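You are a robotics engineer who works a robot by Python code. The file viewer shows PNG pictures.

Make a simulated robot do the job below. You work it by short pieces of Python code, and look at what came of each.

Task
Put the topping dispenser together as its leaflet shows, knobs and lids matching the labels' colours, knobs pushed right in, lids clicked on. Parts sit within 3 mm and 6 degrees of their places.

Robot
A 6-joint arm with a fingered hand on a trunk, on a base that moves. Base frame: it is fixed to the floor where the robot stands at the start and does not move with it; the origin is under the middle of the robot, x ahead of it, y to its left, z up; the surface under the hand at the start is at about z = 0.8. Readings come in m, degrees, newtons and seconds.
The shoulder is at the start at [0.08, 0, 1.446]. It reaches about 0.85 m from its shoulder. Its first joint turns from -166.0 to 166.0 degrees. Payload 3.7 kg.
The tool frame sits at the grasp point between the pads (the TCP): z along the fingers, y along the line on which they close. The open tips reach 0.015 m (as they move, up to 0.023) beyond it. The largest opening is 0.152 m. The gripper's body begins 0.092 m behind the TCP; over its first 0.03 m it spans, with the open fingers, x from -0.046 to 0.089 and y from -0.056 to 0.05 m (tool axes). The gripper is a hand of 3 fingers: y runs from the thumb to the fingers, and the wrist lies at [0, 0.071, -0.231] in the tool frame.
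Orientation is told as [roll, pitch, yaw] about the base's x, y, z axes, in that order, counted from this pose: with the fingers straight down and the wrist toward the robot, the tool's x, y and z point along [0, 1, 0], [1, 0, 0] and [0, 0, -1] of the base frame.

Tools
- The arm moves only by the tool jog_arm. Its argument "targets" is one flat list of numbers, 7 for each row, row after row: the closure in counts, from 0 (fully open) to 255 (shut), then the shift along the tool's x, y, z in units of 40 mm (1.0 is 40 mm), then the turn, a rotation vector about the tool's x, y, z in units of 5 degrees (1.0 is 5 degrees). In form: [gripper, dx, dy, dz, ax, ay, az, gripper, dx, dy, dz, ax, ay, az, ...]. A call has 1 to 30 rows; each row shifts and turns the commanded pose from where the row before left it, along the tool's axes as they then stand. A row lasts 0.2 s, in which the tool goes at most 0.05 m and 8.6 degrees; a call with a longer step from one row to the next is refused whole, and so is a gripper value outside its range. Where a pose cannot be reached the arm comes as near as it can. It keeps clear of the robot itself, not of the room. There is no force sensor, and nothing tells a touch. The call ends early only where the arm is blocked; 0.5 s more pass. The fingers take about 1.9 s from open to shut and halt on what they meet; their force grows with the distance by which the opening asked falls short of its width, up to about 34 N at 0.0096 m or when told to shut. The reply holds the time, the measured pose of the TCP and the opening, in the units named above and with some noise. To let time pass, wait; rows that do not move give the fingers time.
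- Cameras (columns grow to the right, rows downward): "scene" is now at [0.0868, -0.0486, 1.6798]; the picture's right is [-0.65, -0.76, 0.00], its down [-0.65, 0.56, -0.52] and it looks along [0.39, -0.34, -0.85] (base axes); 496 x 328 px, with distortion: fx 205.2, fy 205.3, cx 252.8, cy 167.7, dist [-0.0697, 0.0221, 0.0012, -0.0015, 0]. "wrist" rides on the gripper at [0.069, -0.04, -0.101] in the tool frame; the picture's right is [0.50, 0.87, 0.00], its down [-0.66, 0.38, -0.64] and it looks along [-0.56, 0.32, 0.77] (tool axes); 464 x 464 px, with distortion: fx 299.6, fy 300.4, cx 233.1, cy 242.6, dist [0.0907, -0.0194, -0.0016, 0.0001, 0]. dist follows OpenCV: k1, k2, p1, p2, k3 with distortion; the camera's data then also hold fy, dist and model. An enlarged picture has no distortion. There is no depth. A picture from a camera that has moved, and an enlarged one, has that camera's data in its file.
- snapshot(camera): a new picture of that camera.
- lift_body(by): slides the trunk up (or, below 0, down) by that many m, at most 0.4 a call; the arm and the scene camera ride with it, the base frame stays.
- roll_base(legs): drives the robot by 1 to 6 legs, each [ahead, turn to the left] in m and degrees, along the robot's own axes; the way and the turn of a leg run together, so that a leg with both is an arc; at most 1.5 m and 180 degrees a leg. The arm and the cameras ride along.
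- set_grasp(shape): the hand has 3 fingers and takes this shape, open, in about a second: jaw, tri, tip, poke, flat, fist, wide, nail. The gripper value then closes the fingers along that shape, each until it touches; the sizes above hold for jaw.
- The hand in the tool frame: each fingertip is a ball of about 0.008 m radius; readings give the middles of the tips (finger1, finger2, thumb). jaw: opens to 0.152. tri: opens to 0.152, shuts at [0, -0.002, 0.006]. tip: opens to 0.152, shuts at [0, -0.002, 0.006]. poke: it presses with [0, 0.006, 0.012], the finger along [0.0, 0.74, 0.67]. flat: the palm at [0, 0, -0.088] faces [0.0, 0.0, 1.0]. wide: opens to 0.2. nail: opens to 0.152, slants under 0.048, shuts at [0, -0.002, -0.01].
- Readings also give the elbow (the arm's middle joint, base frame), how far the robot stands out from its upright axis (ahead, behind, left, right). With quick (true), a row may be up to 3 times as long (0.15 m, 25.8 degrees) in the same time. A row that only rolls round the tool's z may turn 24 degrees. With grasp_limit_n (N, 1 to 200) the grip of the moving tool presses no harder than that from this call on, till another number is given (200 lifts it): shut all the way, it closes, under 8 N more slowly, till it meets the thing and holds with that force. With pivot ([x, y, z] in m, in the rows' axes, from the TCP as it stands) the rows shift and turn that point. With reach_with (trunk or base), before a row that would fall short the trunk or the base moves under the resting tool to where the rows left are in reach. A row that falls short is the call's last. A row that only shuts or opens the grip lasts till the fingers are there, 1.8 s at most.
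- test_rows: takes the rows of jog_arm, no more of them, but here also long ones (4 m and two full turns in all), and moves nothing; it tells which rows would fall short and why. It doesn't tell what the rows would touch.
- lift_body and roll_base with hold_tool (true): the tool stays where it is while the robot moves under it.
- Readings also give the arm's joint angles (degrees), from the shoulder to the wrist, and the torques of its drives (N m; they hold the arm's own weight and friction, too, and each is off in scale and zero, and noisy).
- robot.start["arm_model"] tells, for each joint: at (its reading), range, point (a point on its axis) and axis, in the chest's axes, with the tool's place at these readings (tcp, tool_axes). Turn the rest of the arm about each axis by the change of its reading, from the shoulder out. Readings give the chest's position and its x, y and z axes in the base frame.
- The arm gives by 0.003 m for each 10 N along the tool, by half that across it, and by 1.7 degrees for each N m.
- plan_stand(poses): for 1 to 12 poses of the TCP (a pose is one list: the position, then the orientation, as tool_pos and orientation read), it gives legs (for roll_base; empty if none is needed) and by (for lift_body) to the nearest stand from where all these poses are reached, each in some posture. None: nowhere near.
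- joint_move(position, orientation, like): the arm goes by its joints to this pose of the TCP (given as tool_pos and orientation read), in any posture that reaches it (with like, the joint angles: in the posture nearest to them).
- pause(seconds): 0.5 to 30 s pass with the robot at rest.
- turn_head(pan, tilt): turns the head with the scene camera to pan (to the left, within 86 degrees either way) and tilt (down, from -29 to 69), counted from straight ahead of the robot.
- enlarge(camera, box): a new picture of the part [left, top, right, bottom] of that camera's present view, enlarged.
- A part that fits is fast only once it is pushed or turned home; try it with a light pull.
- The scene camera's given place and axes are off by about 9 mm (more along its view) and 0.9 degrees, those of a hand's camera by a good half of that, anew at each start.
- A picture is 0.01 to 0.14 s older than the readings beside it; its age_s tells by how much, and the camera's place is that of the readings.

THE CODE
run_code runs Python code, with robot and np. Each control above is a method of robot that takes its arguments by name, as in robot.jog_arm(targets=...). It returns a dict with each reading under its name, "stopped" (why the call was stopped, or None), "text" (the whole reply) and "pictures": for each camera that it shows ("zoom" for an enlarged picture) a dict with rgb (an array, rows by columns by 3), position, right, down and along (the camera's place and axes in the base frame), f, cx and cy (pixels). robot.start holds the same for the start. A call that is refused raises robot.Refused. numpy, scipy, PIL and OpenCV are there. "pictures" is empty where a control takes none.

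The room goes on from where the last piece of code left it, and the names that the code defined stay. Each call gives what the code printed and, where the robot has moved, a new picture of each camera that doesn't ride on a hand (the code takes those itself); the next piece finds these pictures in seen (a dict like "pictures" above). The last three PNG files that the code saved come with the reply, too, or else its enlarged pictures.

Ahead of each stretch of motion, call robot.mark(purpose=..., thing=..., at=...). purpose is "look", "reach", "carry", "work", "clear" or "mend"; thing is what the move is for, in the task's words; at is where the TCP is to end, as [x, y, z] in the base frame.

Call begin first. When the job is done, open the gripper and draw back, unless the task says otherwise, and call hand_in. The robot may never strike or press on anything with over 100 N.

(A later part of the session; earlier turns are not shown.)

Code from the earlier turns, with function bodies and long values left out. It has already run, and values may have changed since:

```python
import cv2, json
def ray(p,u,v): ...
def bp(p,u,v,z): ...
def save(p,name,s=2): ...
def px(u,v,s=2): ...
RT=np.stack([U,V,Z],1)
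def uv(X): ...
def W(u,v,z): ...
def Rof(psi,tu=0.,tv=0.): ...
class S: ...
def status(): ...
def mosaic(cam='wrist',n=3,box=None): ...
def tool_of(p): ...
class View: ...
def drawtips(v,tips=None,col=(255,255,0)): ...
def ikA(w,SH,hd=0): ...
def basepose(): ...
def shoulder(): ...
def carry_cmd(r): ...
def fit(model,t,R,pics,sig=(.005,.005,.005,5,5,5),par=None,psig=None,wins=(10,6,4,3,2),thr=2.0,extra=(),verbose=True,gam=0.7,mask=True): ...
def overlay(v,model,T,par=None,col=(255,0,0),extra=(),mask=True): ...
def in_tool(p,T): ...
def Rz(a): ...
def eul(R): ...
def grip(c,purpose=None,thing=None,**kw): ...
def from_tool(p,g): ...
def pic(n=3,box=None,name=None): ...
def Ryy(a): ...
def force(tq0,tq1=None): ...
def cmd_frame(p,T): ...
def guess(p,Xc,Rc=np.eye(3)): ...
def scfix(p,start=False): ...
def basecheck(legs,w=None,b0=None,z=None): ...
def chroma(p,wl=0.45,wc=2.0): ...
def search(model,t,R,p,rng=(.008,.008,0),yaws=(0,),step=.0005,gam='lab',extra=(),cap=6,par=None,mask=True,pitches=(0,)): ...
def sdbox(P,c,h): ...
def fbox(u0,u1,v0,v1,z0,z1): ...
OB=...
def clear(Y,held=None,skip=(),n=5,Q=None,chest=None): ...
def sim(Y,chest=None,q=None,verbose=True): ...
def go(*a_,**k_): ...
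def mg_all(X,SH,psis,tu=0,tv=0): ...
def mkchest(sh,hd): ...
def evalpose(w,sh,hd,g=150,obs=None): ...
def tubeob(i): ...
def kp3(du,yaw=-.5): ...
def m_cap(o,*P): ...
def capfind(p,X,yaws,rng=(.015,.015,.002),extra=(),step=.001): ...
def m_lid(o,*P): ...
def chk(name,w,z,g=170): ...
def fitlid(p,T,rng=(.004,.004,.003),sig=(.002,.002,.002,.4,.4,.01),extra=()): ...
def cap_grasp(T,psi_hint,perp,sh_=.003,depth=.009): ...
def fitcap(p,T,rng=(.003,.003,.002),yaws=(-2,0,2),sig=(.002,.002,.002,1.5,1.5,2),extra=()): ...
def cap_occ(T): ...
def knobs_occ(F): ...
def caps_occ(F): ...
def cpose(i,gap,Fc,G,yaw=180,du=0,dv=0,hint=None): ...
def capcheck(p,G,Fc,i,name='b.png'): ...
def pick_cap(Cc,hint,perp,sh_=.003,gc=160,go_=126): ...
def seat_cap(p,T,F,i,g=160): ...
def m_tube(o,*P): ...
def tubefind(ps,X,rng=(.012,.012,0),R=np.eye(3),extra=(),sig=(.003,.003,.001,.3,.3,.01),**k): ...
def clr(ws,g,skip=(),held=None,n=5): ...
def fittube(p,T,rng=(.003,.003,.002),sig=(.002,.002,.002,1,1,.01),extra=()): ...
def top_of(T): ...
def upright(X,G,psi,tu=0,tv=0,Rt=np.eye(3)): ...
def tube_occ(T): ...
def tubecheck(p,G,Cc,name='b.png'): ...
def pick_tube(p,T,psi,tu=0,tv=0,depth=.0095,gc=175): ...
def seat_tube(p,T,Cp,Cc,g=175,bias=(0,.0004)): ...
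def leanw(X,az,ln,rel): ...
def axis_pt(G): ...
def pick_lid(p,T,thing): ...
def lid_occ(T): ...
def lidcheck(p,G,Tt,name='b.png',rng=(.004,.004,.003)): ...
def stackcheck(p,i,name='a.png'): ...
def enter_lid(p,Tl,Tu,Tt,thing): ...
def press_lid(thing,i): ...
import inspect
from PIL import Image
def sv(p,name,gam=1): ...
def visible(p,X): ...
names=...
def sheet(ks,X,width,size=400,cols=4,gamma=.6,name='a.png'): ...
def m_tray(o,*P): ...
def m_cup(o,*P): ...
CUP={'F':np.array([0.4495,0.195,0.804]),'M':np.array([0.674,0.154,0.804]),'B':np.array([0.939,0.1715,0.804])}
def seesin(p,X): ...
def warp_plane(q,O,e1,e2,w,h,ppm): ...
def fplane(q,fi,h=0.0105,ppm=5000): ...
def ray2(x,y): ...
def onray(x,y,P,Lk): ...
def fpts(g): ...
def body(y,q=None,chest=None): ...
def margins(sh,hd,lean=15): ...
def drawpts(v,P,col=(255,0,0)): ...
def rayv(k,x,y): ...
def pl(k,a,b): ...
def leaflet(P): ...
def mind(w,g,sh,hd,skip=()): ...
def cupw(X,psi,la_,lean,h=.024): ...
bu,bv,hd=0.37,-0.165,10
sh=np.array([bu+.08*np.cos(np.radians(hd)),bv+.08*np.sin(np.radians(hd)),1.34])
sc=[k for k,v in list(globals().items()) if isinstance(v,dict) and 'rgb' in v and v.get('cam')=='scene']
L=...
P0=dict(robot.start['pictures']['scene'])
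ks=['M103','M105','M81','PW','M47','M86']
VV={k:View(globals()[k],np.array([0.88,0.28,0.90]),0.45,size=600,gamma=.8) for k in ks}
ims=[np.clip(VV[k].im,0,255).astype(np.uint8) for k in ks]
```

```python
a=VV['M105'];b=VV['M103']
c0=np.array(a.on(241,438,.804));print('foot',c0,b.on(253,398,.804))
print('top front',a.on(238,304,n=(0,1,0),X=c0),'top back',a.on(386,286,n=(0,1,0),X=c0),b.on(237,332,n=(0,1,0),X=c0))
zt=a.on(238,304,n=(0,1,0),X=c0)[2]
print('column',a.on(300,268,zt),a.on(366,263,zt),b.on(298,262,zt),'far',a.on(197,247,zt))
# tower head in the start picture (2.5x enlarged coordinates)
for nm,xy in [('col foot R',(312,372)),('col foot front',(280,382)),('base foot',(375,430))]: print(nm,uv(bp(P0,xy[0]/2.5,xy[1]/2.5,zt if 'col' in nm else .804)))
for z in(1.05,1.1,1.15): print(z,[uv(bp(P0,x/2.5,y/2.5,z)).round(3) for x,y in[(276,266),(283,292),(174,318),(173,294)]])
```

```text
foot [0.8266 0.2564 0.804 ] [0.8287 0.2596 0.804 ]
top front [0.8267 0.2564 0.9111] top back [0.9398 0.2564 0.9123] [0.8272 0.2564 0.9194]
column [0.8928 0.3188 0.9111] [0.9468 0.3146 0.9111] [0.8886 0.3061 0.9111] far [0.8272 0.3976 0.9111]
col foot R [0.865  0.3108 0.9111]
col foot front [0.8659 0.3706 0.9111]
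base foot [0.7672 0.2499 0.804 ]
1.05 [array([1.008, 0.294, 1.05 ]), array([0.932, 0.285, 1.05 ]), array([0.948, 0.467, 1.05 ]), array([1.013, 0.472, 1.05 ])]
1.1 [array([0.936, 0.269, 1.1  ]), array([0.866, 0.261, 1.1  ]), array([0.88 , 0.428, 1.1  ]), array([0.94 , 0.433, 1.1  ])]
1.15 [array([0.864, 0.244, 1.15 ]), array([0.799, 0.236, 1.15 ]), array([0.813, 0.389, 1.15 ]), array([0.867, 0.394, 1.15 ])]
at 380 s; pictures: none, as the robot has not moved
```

```python
OB['soda']=fbox(0.825,1.03,0.255,0.6,0.8,0.913);OB['tower']=fbox(0.815,0.95,0.245,0.41,1.04,1.15);OB['col']=fbox(0.885,0.95,0.30,0.355,0.9,1.1)
OB['wedge']=fbox(0.97,1.03,-.3,.097,.8,1.07)
for bu,bv,hd,z in[(0.375,-0.16,8,1.33),(0.375,-0.16,8,1.28)]:
  sh=np.array([bu+.08*np.cos(np.radians(hd)),bv+.08*np.sin(np.radians(hd)),z]);print(sh)
  for lean in(15,20,25):
    for la_ in(-10,0,10,20):
        L=[]
        for psi in(110,120,130,140):
            w=cupw(CUP['B'],psi,la_,lean);R=RT.T@Rof(*w[3:]);a=mind(w,150,sh,hd,('table','cupB'));b=mind(w-np.r_[R[:,2]*.03,0,0,0],150,sh,hd,('table','cupB'));b2=mind(w-np.r_[R[:,2]*.06,0,0,0],150,sh,hd,('table','cupB'));c=min(a[1],b[1],b2[1])
            L.append('%d:m%d %d%s'%(psi,min(a[0],b[0]),c[0]*1e3,c[1][:4]+'/'+c[2][:3]))
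        print(lean,la_,' | '.join(L))
```

```text
[ 0.4542 -0.1489  1.33  ]
15 -10 110:m-24 -56towe/wri | 120:m-15 -51towe/wri | 130:m-5 -43towe/wri | 140:m4 -34towe/wri
15 0 110:m-15 -43towe/wri | 120:m-6 -37towe/wri | 130:m2 -30towe/wri | 140:m11 -22towe/wri
15 10 110:m-8 -32towe/wri | 120:m0 -27towe/wri | 130:m9 -20towe/wri | 140:m18 -16leaf/cam
15 20 110:m-2 -22towe/wri | 120:m6 -17towe/wri | 130:m15 -10towe/wri | 140:m24 -20leaf/cam
20 -10 110:m-19 -58towe/wri | 120:m-10 -51towe/wri | 130:m-2 -40towe/wri | 140:m7 -31towe/wri
20 0 110:m-7 -43towe/wri | 120:m0 -37towe/wri | 130:m8 -30towe/wri | 140:m17 -19towe/wri
20 10 110:m2 -29towe/wri | 120:m10 -24towe/wri | 130:m18 -17towe/wri | 140:m27 -11leaf/cam
20 20 110:m11 -15towe/wri | 120:m18 -10towe/wri | 130:m27 -6leaf/cam | 140:m35 -16leaf/cam
25 -10 110:m-15 -41towe/wri | 120:m-8 -32towe/wri | 130:m0 -24towe/wri | 140:m8 -15towe/wri
25 0 110:m-1 -39towe/wri | 120:m5 -30towe/wri | 130:m13 -19towe/wri | 140:m21 -7towe/wri
25 10 110:m11 -25towe/wri | 120:m18 -19towe/wri | 130:m25 -8towe/wri | 140:m33 -7leaf/cam
25 20 110:m22 -14leaf/fin | 120:m27 -8leaf/fin | 130:m32 -4leaf/cam | 140:m38 -14leaf/cam
[ 0.4542 -0.1489  1.28  ]
15 -10 110:m-3 -56towe/wri | 120:m5 -51towe/wri | 130:m15 -43towe/wri | 140:m26 -34towe/wri
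15 0 110:m5 -43towe/wri | 120:m14 -37towe/wri | 130:m22 -30towe/wri | 140:m27 -22towe/wri
15 10 110:m12 -32towe/wri | 120:m17 -27towe/wri | 130:m22 -20towe/wri | 140:m27 -16leaf/cam
15 20 110:m13 -22towe/wri | 120:m18 -17towe/wri | 130:m22 -10towe/wri | 140:m28 -20leaf/cam
20 -10 110:m2 -58towe/wri | 120:m11 -51towe/wri | 130:m20 -40towe/wri | 140:m27 -31towe/wri
20 0 110:m13 -43towe/wri | 120:m18 -37towe/wri | 130:m23 -30towe/wri | 140:m28 -19towe/wri
20 10 110:m13 -29towe/wri | 120:m18 -24towe/wri | 130:m23 -17towe/wri | 140:m29 -11leaf/cam
20 20 110:m14 -15towe/wri | 120:m19 -10towe/wri | 130:m24 -6leaf/cam | 140:m29 -16leaf/cam
25 -10 110:m7 -41towe/wri | 120:m15 -32towe/wri | 130:m23 -24towe/wri | 140:m28 -15towe/wri
25 0 110:m14 -39towe/wri | 120:m18 -30towe/wri | 130:m24 -19towe/wri | 140:m29 -7towe/wri
25 10 110:m14 -25towe/wri | 120:m19 -19towe/wri | 130:m25 -8towe/wri | 140:m31 -7leaf/cam
25 20 110:m15 -14leaf/fin | 120:m20 -8leaf/fin | 130:m26 -4leaf/cam | 140:m32 -14leaf/cam
at 380 s; pictures: none, as the robot has not moved
```

```python
XG=-.0625
def trayw(cu,cv,h,dz=0,pitch=0):
    """hand pose for the tray's middle at (cu,cv), its handle pointing along h"""
    e=np.array([np.cos(np.radians(h)),np.sin(np.radians(h))])
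    return np.r_[np.array([cu,cv])-XG*e,0.8195+dz,h-60,-pitch*e]
TP_=[(0.4865,-0.258,10.2,0),(0.4865,-0.262,10.2,.010),(0.485,-0.35,25,.012),(0.468,-0.43,55,.012),(0.455,-0.46,85,.014),(0.46,-0.44,120,.014),(0.495,-0.40,155,.014),(0.56,-0.382,180,.010),(0.605,-0.382,180,.004)]
from scipy.interpolate import PchipInterpolator as PC
def dense(TP_,n=40):
    A=np.array(TP_,float);s=np.arange(len(A));return PC(s,A)(np.linspace(0,s[-1],n))
b0=basepose();print(b0)
for b in(.10,.13,.16,.19):
    for hd in(-34,0,27):
        B=np.array(b0[:2])-b*np.array([np.cos(np.radians(b0[2])),np.sin(np.radians(b0[2]))]);sh=np.r_[B+.08*np.array([np.cos(np.radians(hd)),np.sin(np.radians(hd))]),1.473]
        m=[ikA(trayw(*x),sh[None],hd)[1][0] for x in dense(TP_,17)];print(b,hd,sh[:2].round(3),np.round(m).astype(int),'pre',ikA(trayw(*TP_[0][:3],.04),sh[None],hd)[1].round())
```

```text
[  0.2666  -0.3005 -33.8815]
0.1 -34 [ 0.25 -0.29] [11  9  8  4 -1 -4 -4 -2  2  9 18 27 37 49 53 55 55] pre [2.]
0.1 0 [ 0.264 -0.245] [ 7  5  4  1 -2 -4 -3  1  7 15 25 37 47 49 44 46 48] pre [-2.]
0.1 27 [ 0.255 -0.208] [ 6  4  3  1 -1 -1  0  4 10 19 30 41 50 44 35 38 41] pre [-3.]
0.13 -34 [ 0.225 -0.273] [12 10  9  6  2 -1 -2  0  4 10 19 29 39 51 53 54 56] pre [3.]
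0.13 0 [ 0.239 -0.228] [ 8  6  5  3  0 -1  0  3  8 16 26 37 47 50 41 44 46] pre [-1.]
0.13 27 [ 0.23  -0.192] [ 8  6  5  4  3  3  4  7 12 20 30 41 52 43 34 37 40] pre [-2.]
0.16 -34 [ 0.2   -0.256] [14 12 11  8  6  3  2  2  6 12 21 31 41 52 50 52 54] pre [4.]
0.16 0 [ 0.214 -0.211] [11  9  8  6  5  4  4  5 10 17 27 38 48 49 40 43 45] pre [0.]
0.16 27 [ 0.205 -0.175] [12 10  9  9  7  6 10 10 14 21 31 42 52 42 34 37 40] pre [1.]
0.19 -34 [ 0.175 -0.239] [ 9 13 15 11  3  4  8  6  9 14 22 32 42 53 49 51 53] pre [6.]
0.19 0 [ 0.189 -0.195] [12 13 12 12  2  1 10  9 13 19 28 38 49 48 39 43 45] pre [3.]
0.19 27 [ 0.18  -0.158] [ -1   3   5  -3 -15 -16  -6  12  18  23  32  42  52  42  34  38  41] pre [5.]
at 380 s; pictures: none, as the robot has not moved
```

```python
legs=[[-0.16,0],[0,54]]
basecheck(legs)
go([np.r_[S.w+[0,0,.032,0,0,0],196,.012]],'clear','green lid')
p=pic(2,box=[70,20,430,380]);Tl=fitlid(p,guess(p,np.array([0.679,-0.486,1.077]),np.eye(3)),rng=(.004,.004,.004));print(in_tool(p,Tl)[0])
overlay(View(p,Tl[0]-[0,0,.02],0.14,size=700),m_lid,Tl).save('a.png')
```

```text
end [ 0.134 -0.211 20.118] shoulder [ 0.209 -0.184  1.473] column to table edge 0.082 base to leg 0.069
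rows 5 ikerr 0.0000 margins [145.  79.  18. 140.   7.  12.] maxstep [0. 1. 1. 0. 2. 1.] elbow minz 1.15 qend [ -19.   17.  129.  -24. -108. -160.]
elbow x min 0.182
cmd [  0.6794  -0.4855   1.1234 129.       1.0892  -1.3532] meas-cmd mm/deg [ 0.9 -1.5  2.2  0.2 -0.1  0.3] width 0.0367 q [ -18.6   17.2  128.7  -23.9 -108.5 -159.7] 
tips [[0.0227, 0.0129, 0.0063], [-0.0222, 0.0128, 0.0054], [-0.0005, -0.0257, 0.006]] chest [ 0.267  -0.3007  1.4727] tq [-0.3, 7.16, 1.86, 5.48, -0.42, 0.85, -0.03] out [0.517, 0.268, 0.304, 0.304]
fit [ 0.6811 -0.487   1.081 ] shift mm [ 0.3  0.5 -0.9] turn [-0.2  0.   0. ] +- [0.1 0.2 0.5 0.3 0.4 0. ]  n 145/172 med 0.30
[-0.0019  0.0001  0.045 ]
at 381 s; pictures: scene, a.png
```

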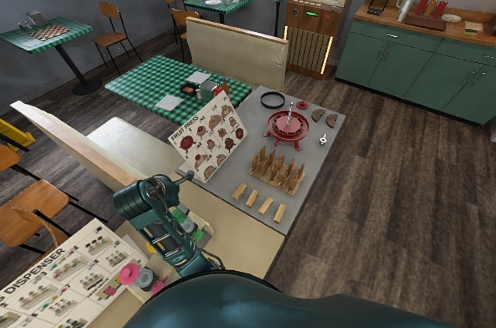

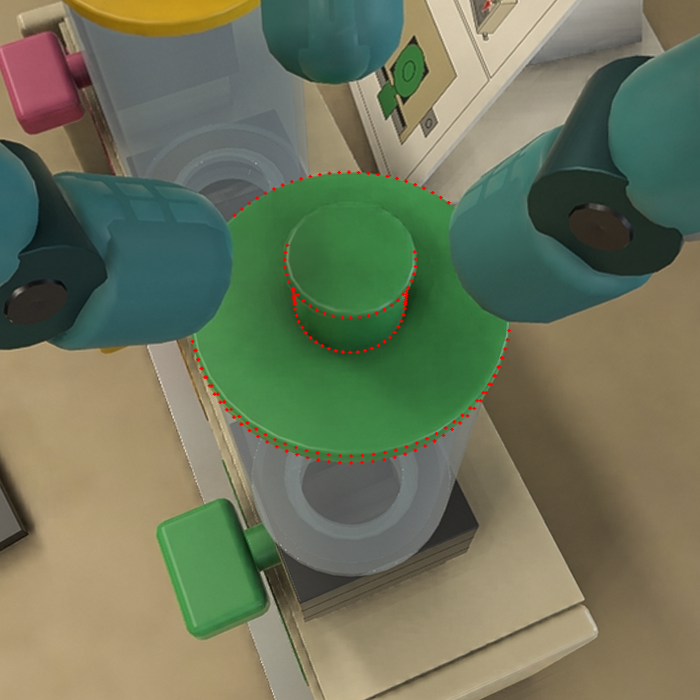

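```python
robot.mark(purpose='reach',thing='tray',at=[float(x) for x in W(0.528,0.016,1.123)])
r=robot.roll_base(legs=legs);print(r['stopped']);carry_cmd(r);status();print(basepose(),shoulder())
S.stand='D'
PS=scfix(mosaic('scene',3,[40,40,460,320]));sv(PS,'a.png')
p=pic(3);sv(p,'b.png')
```

```text
None
cmd [  0.5148   0.0286   1.1229 185.1323   1.7283   0.1686] meas-cmd mm/deg [ 0.5  1.5  1.4  0.2 -0.1 -0.1] width 0.0369 q [ -18.8   17.2  128.4  -24.2 -108.3 -159.7] 
tips [[0.0227, 0.0129, 0.0063], [-0.0222, 0.0128, 0.0054], [-0.0005, -0.0257, 0.006]] chest [ 0.1316 -0.2109  1.4722] tq [0.05, 7.85, 1.42, 5.25, -0.37, 1.05, 0.04] out [0.517, 0.268, 0.304, 0.304]
[ 0.1316 -0.2109 22.2511] [ 0.2057 -0.1807  1.4722]
a.png (922, 1394, 3) scene [ 0.238 -0.203  1.712]
b.png (1255, 1269, 3) wrist [ 0.558 -0.035  1.228]
at 385 s; pictures: scene, a.png, b.png
```

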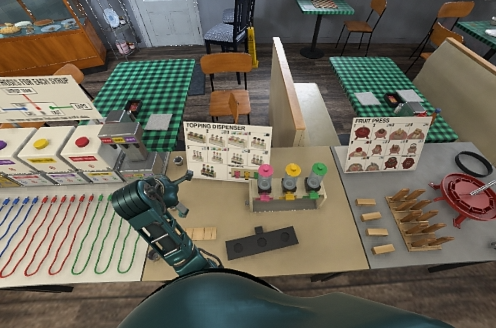

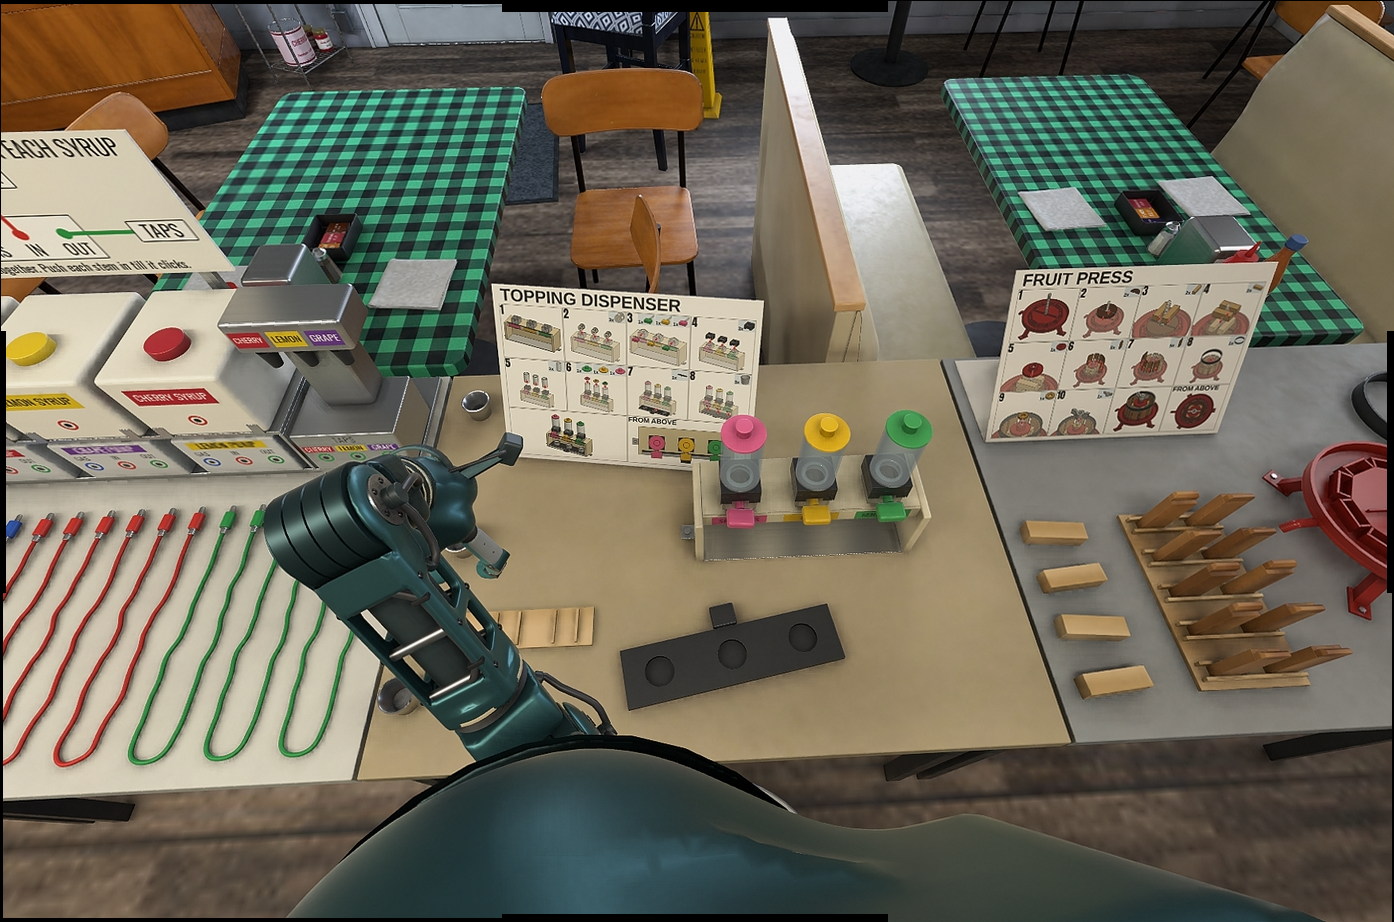

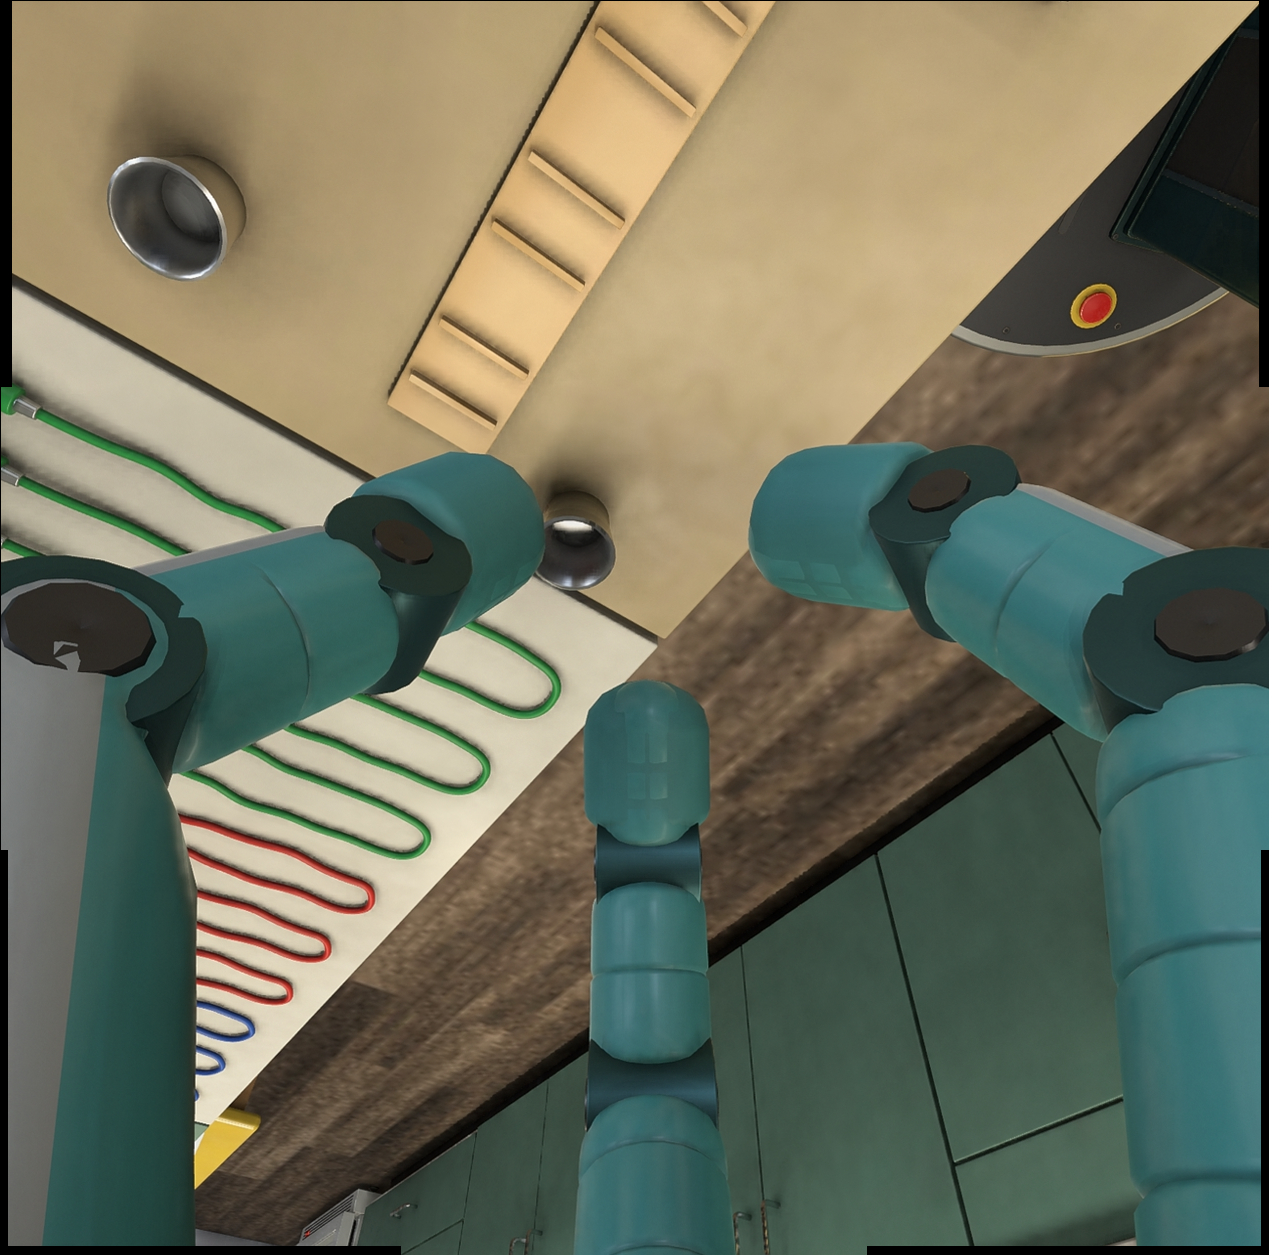

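```python
PW2=p
def rayp(q,x,y):
    d=np.array(q['along'])+np.array(q['right'])*(x-q['cx'])/q['f']+np.array(q['down'])*(y-q['cy'])/q['f'];return uv(np.array(q['position'])),uv(d/np.linalg.norm(d))
def meet(rs):
    A=sum(np.eye(3)-np.outer(d,d) for o,d in rs);b=sum((np.eye(3)-np.outer(d,d))@o for o,d in rs);X=np.linalg.solve(A,b);return X.round(3),[round(float(np.linalg.norm(np.cross(X-o,d))),4) for o,d in rs]
def ray0(x,y):
    o=uv(np.array(P0['position']));d=uv(bp(P0,x/2.5,y/2.5,0.5))-o;return o,d/np.linalg.norm(d)
for nm,a,b in [('head top back R',(352,285),(276,266)),('head top front R',(338,320),(283,292)),('head top front L',(220,323),(174,318)),('leaflet top L',(492,284),(387,240)),('base foot back',(450,378),(367,344))]:
    print(nm,meet([rayp(PS,*a),ray0(*b)]))
pz=scfix(mosaic('scene',3,[100,130,230,290]))
v=View(pz,np.array([0.46,0.02,1.3]),0.3,size=900,gamma=.7);im=np.ascontiguousarray(np.clip(v.im,0,255).astype(np.uint8))
C,rad,nm=body(np.r_[S.w,S.g],S.q,None);o=uv(np.array(pz['position']))
for c,r_,n_ in zip(C,rad,nm):
    if n_ in('wrist','forearm','cam'):
        x,y=np.ravel(v.pr(c))[:2];x2,y2=np.ravel(v.pr(c+r_*np.cross((c-o)/np.linalg.norm(c-o),[1,0,0])/np.linalg.norm(np.cross((c-o)/np.linalg.norm(c-o),[1,0,0]))))[:2];cv2.circle(im,(int(x),int(y)),int(np.hypot(x2-x,y2-y)),(255,255,0) if n_=='wrist' else (255,0,0),1)
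Image.fromarray(im).save('a.png')
View(PS,np.array([0.88,0.30,1.0]),0.4,size=700).save('b.png')
```

```text
head top back R (array([0.945, 0.272, 1.094]), [0.0002, 0.0002])
head top front R (array([0.856, 0.258, 1.109]), [0.0019, 0.0019])
head top front L (array([0.86 , 0.416, 1.112]), [0.0024, 0.0024])
leaflet top L (array([0.989, 0.091, 1.05 ]), [0.0022, 0.0022])
base foot back (array([0.999, 0.233, 0.81 ]), [0.003, 0.003])
at 385 s; pictures: a.png, b.png
```

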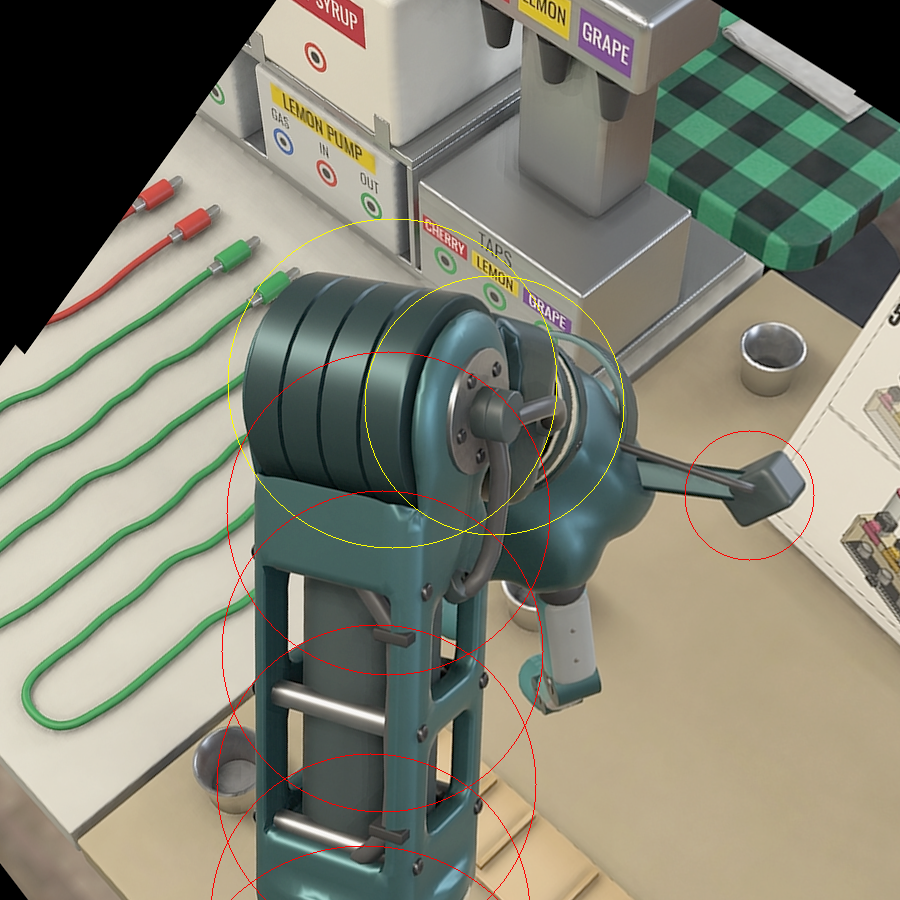

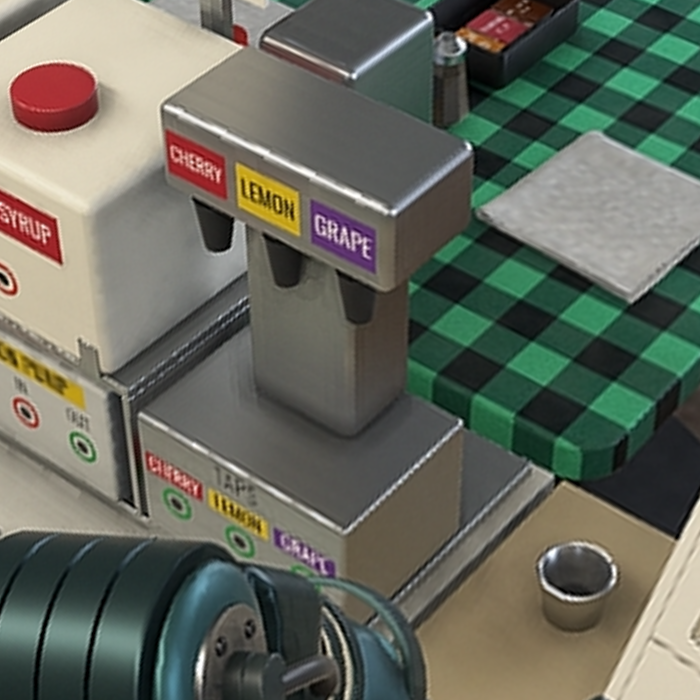

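```python
OB['tower']=fbox(0.853,0.94,0.254,0.42,1.045,1.112);OB['nozzle']=fbox(0.86,0.89,0.27,0.40,1.015,1.05)
YP=np.array([.0398,.1559,.0095,.021,0.,.105,.008,.032,.017,.0052,.002])
def fittray(p,T,rng=(.004,.004,.002),yaws=(-1,0,1),sig=(.002,.002,.002,.4,.4,1),extra=(),mask=True):
    chroma(p,wl=1.5,wc=1.0);T=search(m_tray,T[0],T[1],p,rng,yaws=yaws,step=.0008,extra=extra,mask=mask)
    return fit(m_tray,*T,p,wins=(7,5,4,3,2),sig=sig,gam='lab',extra=extra,mask=mask)
Ty=(np.array([0.4865,-0.258,0.814]),Rz(190.2))
Ts=fittray(PS,Ty,rng=(.01,.01,0),sig=(.004,.004,.0005,.1,.1,1),mask=False);print(eul(Ts[1]))
XG=-.067
pre=trayw(0.4865,-0.258,10.2,.036);pre[4:]=[5,-1];print(pre)
wps=[[0.50,-0.025,1.01,145,2,0,190],[0.50,-0.10,0.905,80,6,1,180],[0.52,-0.175,0.872,15,11,0,172],np.r_[pre,168,.02]]
Y=go(wps,'reach','tray',dry=True,wmax=8);clear(Y,n=8)
```

```text
fit [ 0.4872 -0.2565  0.8139] shift mm [-0.5 -0.5 -0.1] turn [ 0.  -0.  -0.1] +- [0.3 0.3 0.5 0.1 0.1 0.2]  n 619/806 med 0.28
[  -0.0093    0.0098 -169.9157]
[  0.5524  -0.2461   0.8555 -49.8      5.      -1.    ]
rows 32 ikerr 0.0420 margins [125.  69.  18. 120.   0.  14.] maxstep [3. 3. 3. 4. 2. 8.] elbow minz 1.13 qend [  39.   17.   66.   22. -112.   34.]
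elbow x min 0.130
clear: ['wallL/finger 12@32', 'tray/finger 19@32', 'k0/finger 20@32', 'top/finger 27@32', 't0/wrist 27@30', 'k0/palm 29@32', 'table/finger 34@32', 'h0/finger 41@32']
at 385 s; pictures: none, as the robot has not moved
```

```python
def mrow(Y): print([int(ikA(y[:6],shoulder()[None],basepose()[2])[1][0]) for y in Y])
wps=[[0.51,-0.025,1.0,148,3,1,190],[0.52,-0.09,0.895,92,10,3,180],[0.535,-0.16,0.866,25,15,1,172],np.r_[pre,168,.02]]
Y=go(wps,'reach','tray',dry=True,wmax=8,blend=.8);clear(Y,n=8);mrow(Y)
```

```text
rows 32 ikerr 0.0155 margins [125.  67.  18. 121.   0.  15.] maxstep [3. 3. 4. 4. 3. 9.] elbow minz 1.13 qend [  39.   17.   66.   22. -112.   34.]
elbow x min 0.123
clear: ['wallL/finger 12@31', 'tray/finger 19@32', 'k0/finger 20@32', 't0/wrist 27@30', 'top/finger 27@32', 'k0/palm 29@32', 'table/finger 34@32', 'h0/finger 41@32']
[6, 7, 10, 13, 15, 16, 16, 16, 15, 14, 13, 12, 11, 10, 8, 6, 4, 3, 2, 1, 0, 0, 0, 0, -1, -2, -2, -1, -1, 0, 1, 2, 3]
at 385 s; pictures: none, as the robot has not moved
```

```python
pre=trayw(0.4865,-0.258,10.2,.032);pre[4:]=[6,-1.5]
wps=[[0.52,-0.025,0.99,148,4,2,190],[0.555,-0.085,0.885,92,13,4,180],[0.572,-0.15,0.862,35,19,2,172],[0.566,-0.20,0.855,-10,15,-1,170],np.r_[pre,168,.02]]
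Y=go(wps,'reach','tray',dry=True,wmax=8,blend=.8);clear(Y,n=8);mrow(Y)
```

```text
rows 32 ikerr 0.0000 margins [125.  69.  19. 122.   3.  15.] maxstep [3. 3. 4. 4. 3. 9.] elbow minz 1.13 qend [  39.   16.   66.   22. -110.   34.]
elbow x min 0.129
clear: ['wallL/finger 11@31', 'tray/finger 12@26', 'k0/finger 22@32', 'table/finger 27@26', 'top/finger 28@32', 't0/wrist 29@30', 'k0/palm 30@31', 'rack/finger 41@17']
[6, 8, 11, 15, 17, 19, 20, 20, 19, 18, 18, 17, 17, 16, 15, 13, 11, 10, 9, 8, 8, 7, 5, 4, 4, 3, 3, 3, 2, 3, 3, 4, 4]
at 385 s; pictures: none, as the robot has not moved
```

```python
pre[0]-=.003;pre[4:]=[7,-1.5]
wps=[[0.52,-0.025,0.99,148,4,2,190],[0.555,-0.085,0.887,92,13,4,180],[0.570,-0.15,0.865,35,21,2,172],[0.562,-0.20,0.858,-10,17,-1,170],np.r_[pre,168,.02]]
Y=go(wps,'reach','tray',dry=True,wmax=8,blend=.8);clear(Y,n=4)
Q,E=sim(Y,verbose=False)
if np.max(E)<1e-3:
    go(wps,'reach','tray',wmax=8,blend=.8)
    p=pic(3);T=fittray(p,guess(p,*Ty),rng=(.006,.006,.003));print(eul(T[1]),cmd_frame(p,T)[0])
    drawtips(overlay(View(p,T[0]+[.04,0,0],0.2,size=1000,gamma=.7),m_tray,T)).save('a.png')
```

```text
rows 32 ikerr 0.0000 margins [124.  69.  19. 122.   3.  15.] maxstep [3. 3. 4. 4. 3. 9.] elbow minz 1.13 qend [  40.   15.   68.   22. -110.   34.]
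elbow x min 0.129
clear: ['tray/finger 14@32', 'wallL/finger 15@31', 'k0/finger 25@32', 'table/finger 29@32']
rows 32 ikerr 0.0000 margins [124.  69.  19. 122.   3.  15.] maxstep [3. 3. 4. 4. 3. 9.] elbow minz 1.13 qend [  40.   15.   68.   22. -110.   34.]
elbow x min 0.129
cmd [  0.5494  -0.2461   0.8515 -49.8      7.      -1.5   ] meas-cmd mm/deg [ 0.3  1.6  3.4 -0.  -0.2  0.1] width 0.0516 q [  39.4   15.3   68.5   22.3 -110.7   34. ] 
tips [[0.0289, 0.0173, 0.0058], [-0.0297, 0.0172, 0.0059], [-0.0005, -0.0343, 0.006]] chest [ 0.1313 -0.2105  1.4722] tq [0.5, 7.52, 2.27, 6.06, 0.19, -0.16, 0.08] out [0.445, 0.268, 0.304, 0.304]
fit [ 0.4855 -0.2579  0.8144] shift mm [-0.3  0.1 -0.1] turn [ 0.3 -0.3  0.1] +- [0.1 0.2 0.3 0.1 0.2 0.1]  n 352/422 med 0.35
[  -0.357     0.2707 -169.7297] [ 0.4858 -0.2583  0.8117]
at 392 s; pictures: scene, a.png
```

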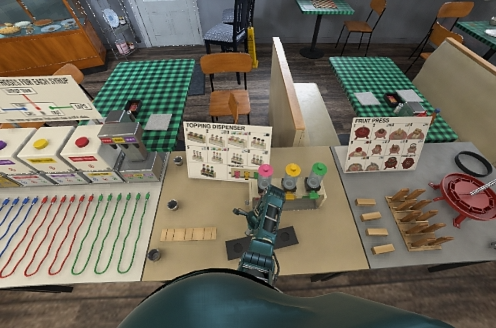

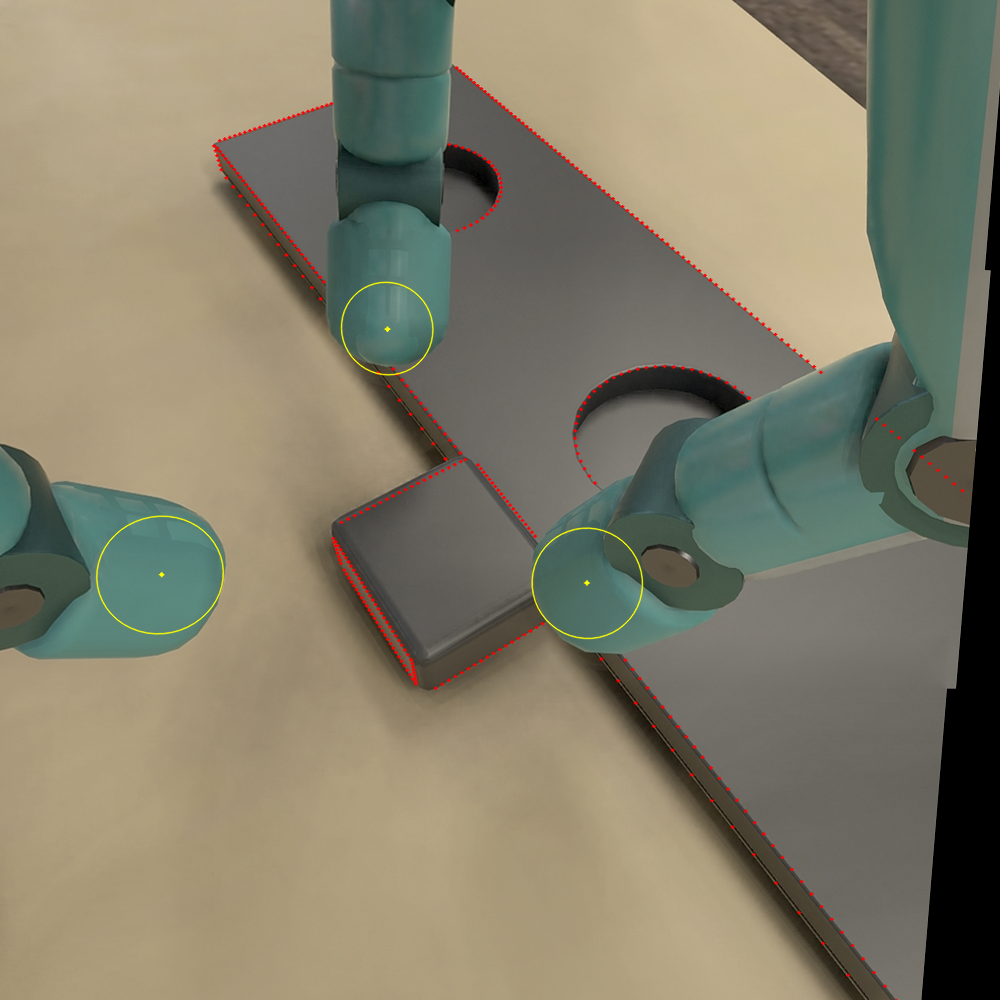

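```python
PT1=p
v=View(p,T[0]+T[1]@[-.055,0,0],0.07,size=900,gamma=.6)
P2=YP.copy();P2[8]=.018;P2[9]=.0062;P2[2]=.0105
r_=fit(m_tray,*T,p,par=P2,psig=np.array([.0005,1e-5,.001,1e-5,1e-5,1e-5,1e-5,.001,.001,.001,.0005]),wins=(4,3,2,2),sig=(.001,.001,.001,.2,.2,.5),gam='lab')
overlay(v,m_tray,r_[:2],par=r_[2]).save('a.png')
```

```text
fit [ 0.4855 -0.2582  0.8142] shift mm [-0.  -0.3 -0.2] turn [-0.  0. -0.] +- [0.2 0.4 0.5 0.1 0.2 0.1] [ 39.74 155.9   10.35  21.    -0.   105.     8.    32.13  18.11   5.48   2.2 ] n 360/421 med 0.15
at 392 s; pictures: a.png
```

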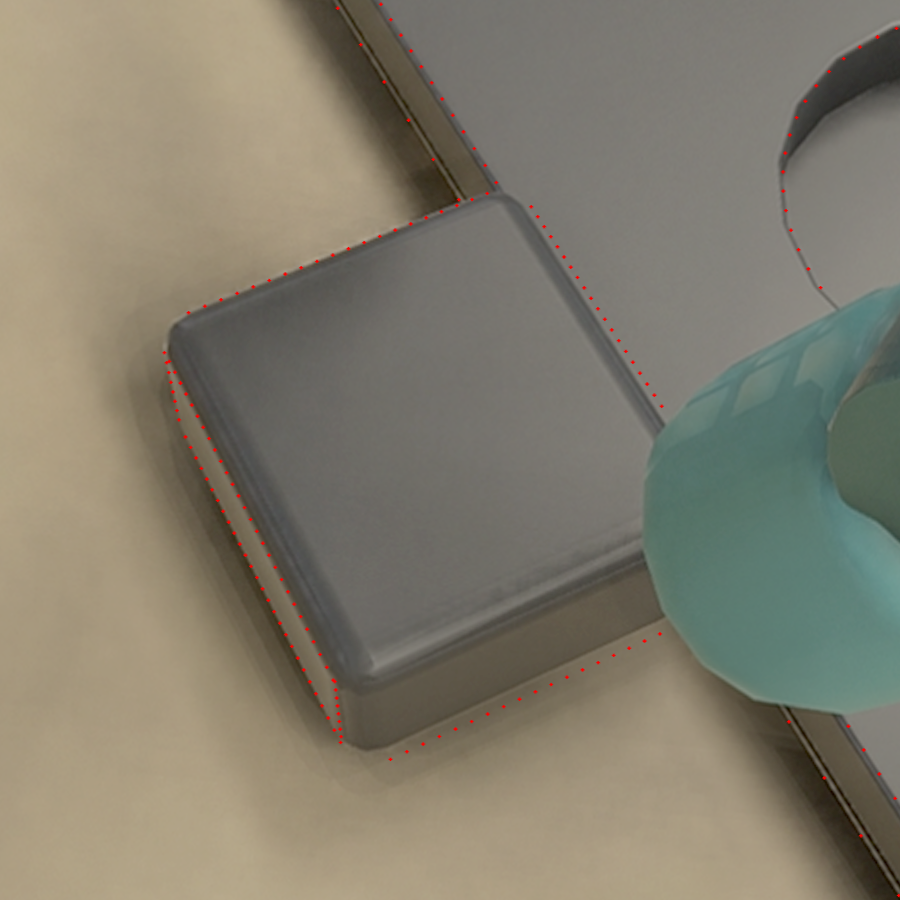

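```python
YP=np.array([.0398,.1559,.0102,.021,0.,.105,.008,.032,.018,.0048,.0021])
T=fittray(p,T,rng=(.001,.001,.001));Tc=cmd_frame(p,T);h_=eul(Tc[1])[2]+180;print(Tc[0],h_)
g=trayw(Tc[0][0],Tc[0][1],h_);g[2]=Tc[0][2]+.0058;print(g)
tq=S.r['joint torques']
go([np.r_[g+[0.0005,0,.016,0,3,-.6],168,.012],np.r_[g,168,.008]],'reach','tray',blend=.5,wmax=2);print(force(tq))
p=pic(3,box=[40,40,430,430]);T=fittray(p,guess(p,*Tc),rng=(.003,.003,.003));Gy=in_tool(p,T)
def tips_in(p,T):
    t,R=tool_of(p);return ((t+np.array(p['S']['tips'])@R.T-T[0])@T[1]*1e3).round(1)
print(tips_in(p,T))
drawtips(overlay(View(p,T[0]+T[1]@[-.05,0,0],0.13,size=900,gamma=.7),m_tray,T)).save('a.png')
```

```text
fit [ 0.4855 -0.2589  0.8141] shift mm [0.2 0.  0.7] turn [ 0.1  0.1 -0.1] +- [0.1 0.3 0.3 0.1 0.2 0.1]  n 347/420 med 0.34
[ 0.4858 -0.2592  0.8115] 10.238750083096221
[  0.5517  -0.2473   0.8173 -49.7612   0.       0.    ]
rows 6 ikerr 0.0000 margins [124.  82.  39. 142.   5. 139.] maxstep [0. 2. 6. 0. 2. 1.] elbow minz 1.15 qend [  39.   26.   41.   21. -102.   30.]
elbow x min 0.174
cmd [  0.5517  -0.2473   0.8173 -49.7612   0.       0.    ] meas-cmd mm/deg [ 0.8  0.1  2.5 -0.3 -0.3 -0.1] width 0.0516 q [  39.1   26.5   41.1   20.8 -102.    31.1] 
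tips [[0.0289, 0.0173, 0.0058], [-0.0297, 0.0172, 0.0059], [-0.0005, -0.0343, 0.006]] chest [ 0.1316 -0.2109  1.4722] tq [0.04, 9.12, 1.54, 5.55, 0.06, -0.54, 0.09] out [0.457, 0.268, 0.304, 0.322]
[ 0.6 -0.3 -3.5]
fit [ 0.4858 -0.2596  0.8152] shift mm [-0.   0.1  0.4] turn [0.1 0.1 0.1] +- [0.1 0.2 0.2 0.1 0.1 0.1]  n 336/411 med 0.26
[[-100.4    1.1   -0.1]
 [ -49.6   30.2    0.2]
 [ -49.3  -29.    -0.4]]
at 394 s; pictures: scene, a.png
```

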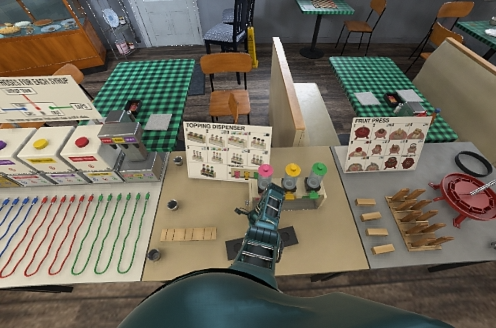

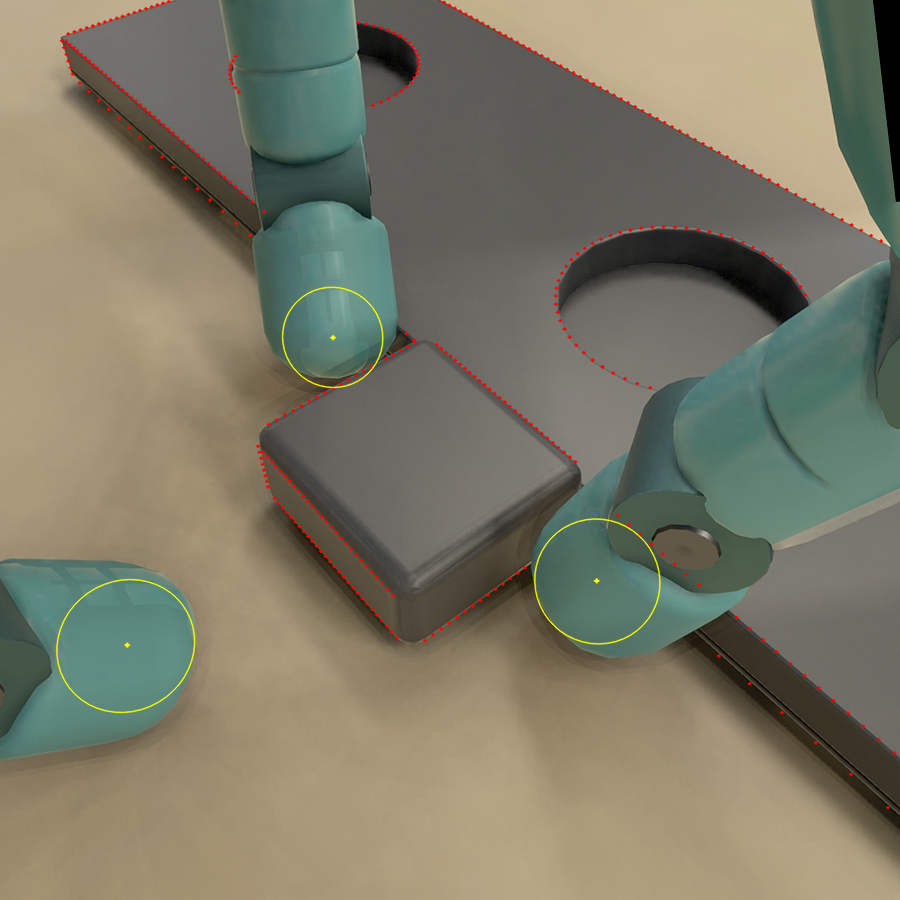

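```python
e=np.array([np.cos(np.radians(h_)),np.sin(np.radians(h_)),0])
go([np.r_[S.w+np.r_[-e*.0032+[0,0,-.0012],0,0,0],180,.002]],'reach','tray')
grip(206,grasp_limit_n=16)
p=pic(3,box=[40,40,430,430]);T=fittray(p,T,rng=(.004,.004,.003));Gy=in_tool(p,T);print(tips_in(p,T),eul(T[1]))
drawtips(overlay(View(p,T[0]+T[1]@[-.05,0,0],0.13,size=900,gamma=.7),m_tray,T)).save('a.png')
```

```text
rows 4 ikerr 0.0000 margins [124.  92.  39. 143.  13. 142.] maxstep [0. 0. 0. 0. 0. 0.] elbow minz 1.18 qend [  40.   26.   42.   21. -102.   30.]
elbow x min 0.218
cmd [  0.5486  -0.2479   0.8161 -49.7612   0.       0.    ] meas-cmd mm/deg [ 0.7  2.   4.6 -0.3 -0.3 -0.1] width 0.044 q [  39.2   25.7   42.4   20.8 -102.5   31.2] 
tips [[0.0201, 0.0116, 0.0037], [-0.0242, 0.0141, 0.0047], [0.0, -0.029, 0.0051]] chest [ 0.1315 -0.2106  1.4722] tq [0.19, 9.41, 1.81, 4.42, -0.01, -0.52, 0.07] out [0.454, 0.268, 0.304, 0.321]
cmd [  0.5486  -0.2479   0.8161 -49.7612   0.       0.    ] meas-cmd mm/deg [ 0.2  2.2  4.6 -0.3 -0.4 -0. ] width 0.039 q [  39.2   25.7   42.4   20.8 -102.6   31.2] 
tips [[0.0129, 0.0071, 0.0009], [-0.0226, 0.0128, 0.0047], [0.0002, -0.0263, 0.0053]] chest [ 0.1304 -0.2095  1.4729] tq [0.44, 9.17, 1.66, 4.92, -0.09, -0.33, 0.01] out [0.454, 0.268, 0.304, 0.321]
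fit [ 0.4843 -0.2579  0.8146] shift mm [0.2 0.2 0. ] turn [ 0.1 -0.   0.1] +- [0.1 0.2 0.2 0.1 0.1 0.1]  n 286/359 med 0.19
[[-78.9  -1.    4.7]
 [-50.9  21.6   1.1]
 [-51.2 -23.6   0.2]] [  -0.4582   -0.1274 -169.7201]
at 396 s; pictures: scene, a.png
```

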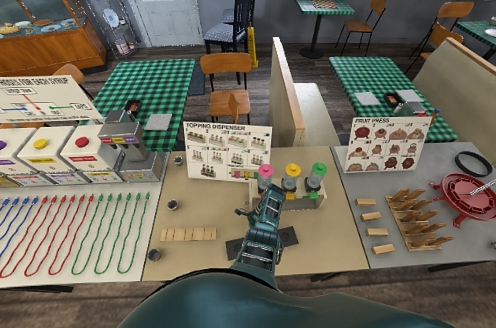

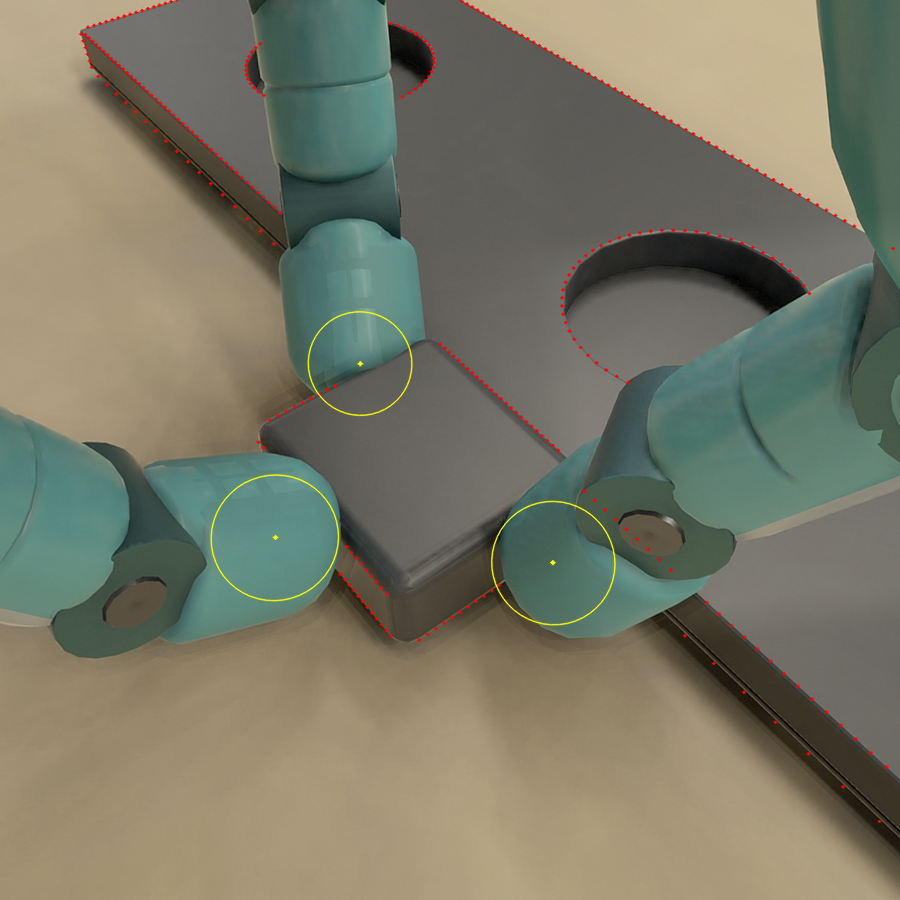

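```python
tq=S.r['joint torques'];w0=S.w.copy()
go([np.r_[S.w+[0,-.002,.014,0,0,0],206,.005]],'carry','tray');print(force(tq))
p=pic(3,box=[40,40,430,430]);chroma(p,wl=1.5,wc=1.0);T0=from_tool(p,Gy)
best=None
for pit in (0,3,6):
    Rp=T0[1]@Ryy(pit);piv=T0[0]+T0[1]@[-.051,0,0];Tg=(piv-Rp@[-.051,0,0],Rp)
    T=fit(m_tray,*Tg,p,wins=(9,7,5,4,3,2),sig=(.002,.002,.003,2,3,1),gam='lab');print(pit,eul(T[1]),T[0])
    if pit==3: best=T
T=best;print(tips_in(p,T))
drawtips(overlay(View(p,T[0]+T[1]@[-.03,0,0],0.17,size=900,gamma=.7),m_tray,T)).save('a.png')
```

```text
rows 5 ikerr 0.0000 margins [124.  90.  39. 143.   9. 140.] maxstep [0. 1. 2. 0. 2. 1.] elbow minz 1.18 qend [  40.   24.   48.   21. -106.   32.]
elbow x min 0.212
cmd [  0.5486  -0.2499   0.8301 -49.7612   0.       0.    ] meas-cmd mm/deg [ 0.5  0.9  3.4 -0.2 -0.  -0.1] width 0.0378 q [  39.6   23.6   49.3   21.  -106.9   32.6] 
tips [[0.0129, 0.0071, 0.0009], [-0.0224, 0.0132, 0.0061], [0.0002, -0.0285, 0.0058]] chest [ 0.1307 -0.2098  1.4729] tq [0.4, 9.65, 1.58, 5.43, 0.19, -0.85, 0.11] out [0.452, 0.268, 0.304, 0.322]
[ 1.3 -0.4 -4.4]
fit [ 0.485  -0.2633  0.8276] shift mm [ 0.8 -1.6  0.5] turn [0.2 2.9 0.2] +- [0.2 0.4 0.3 0.2 0.3 0.1]  n 101/356 med 0.42
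0 [  -0.9928   -2.6071 -169.5193] [ 0.485  -0.2633  0.8276]
fit [ 0.4845 -0.2632  0.8224] shift mm [ 0.2 -1.5 -2. ] turn [0.1 0.7 0.2] +- [0.2 0.3 0.5 0.2 0.5 0.1]  n 147/358 med 0.50
3 [  -0.5622    2.6132 -169.6082] [ 0.4845 -0.2632  0.8224]
fit [ 0.4849 -0.2624  0.8188] shift mm [ 0.4 -0.8 -3. ] turn [ 0.2 -1.5  0.2] +- [0.2 0.3 0.3 0.1 0.1 0.1]  n 272/344 med 0.28
6 [  -0.2738    7.7918 -169.5998] [ 0.4849 -0.2624  0.8188]
[[-79.2  -2.4   6.1]
 [-51.3  20.4   2.4]
 [-50.4 -27.    2.2]]
at 398 s; pictures: scene, a.png
```

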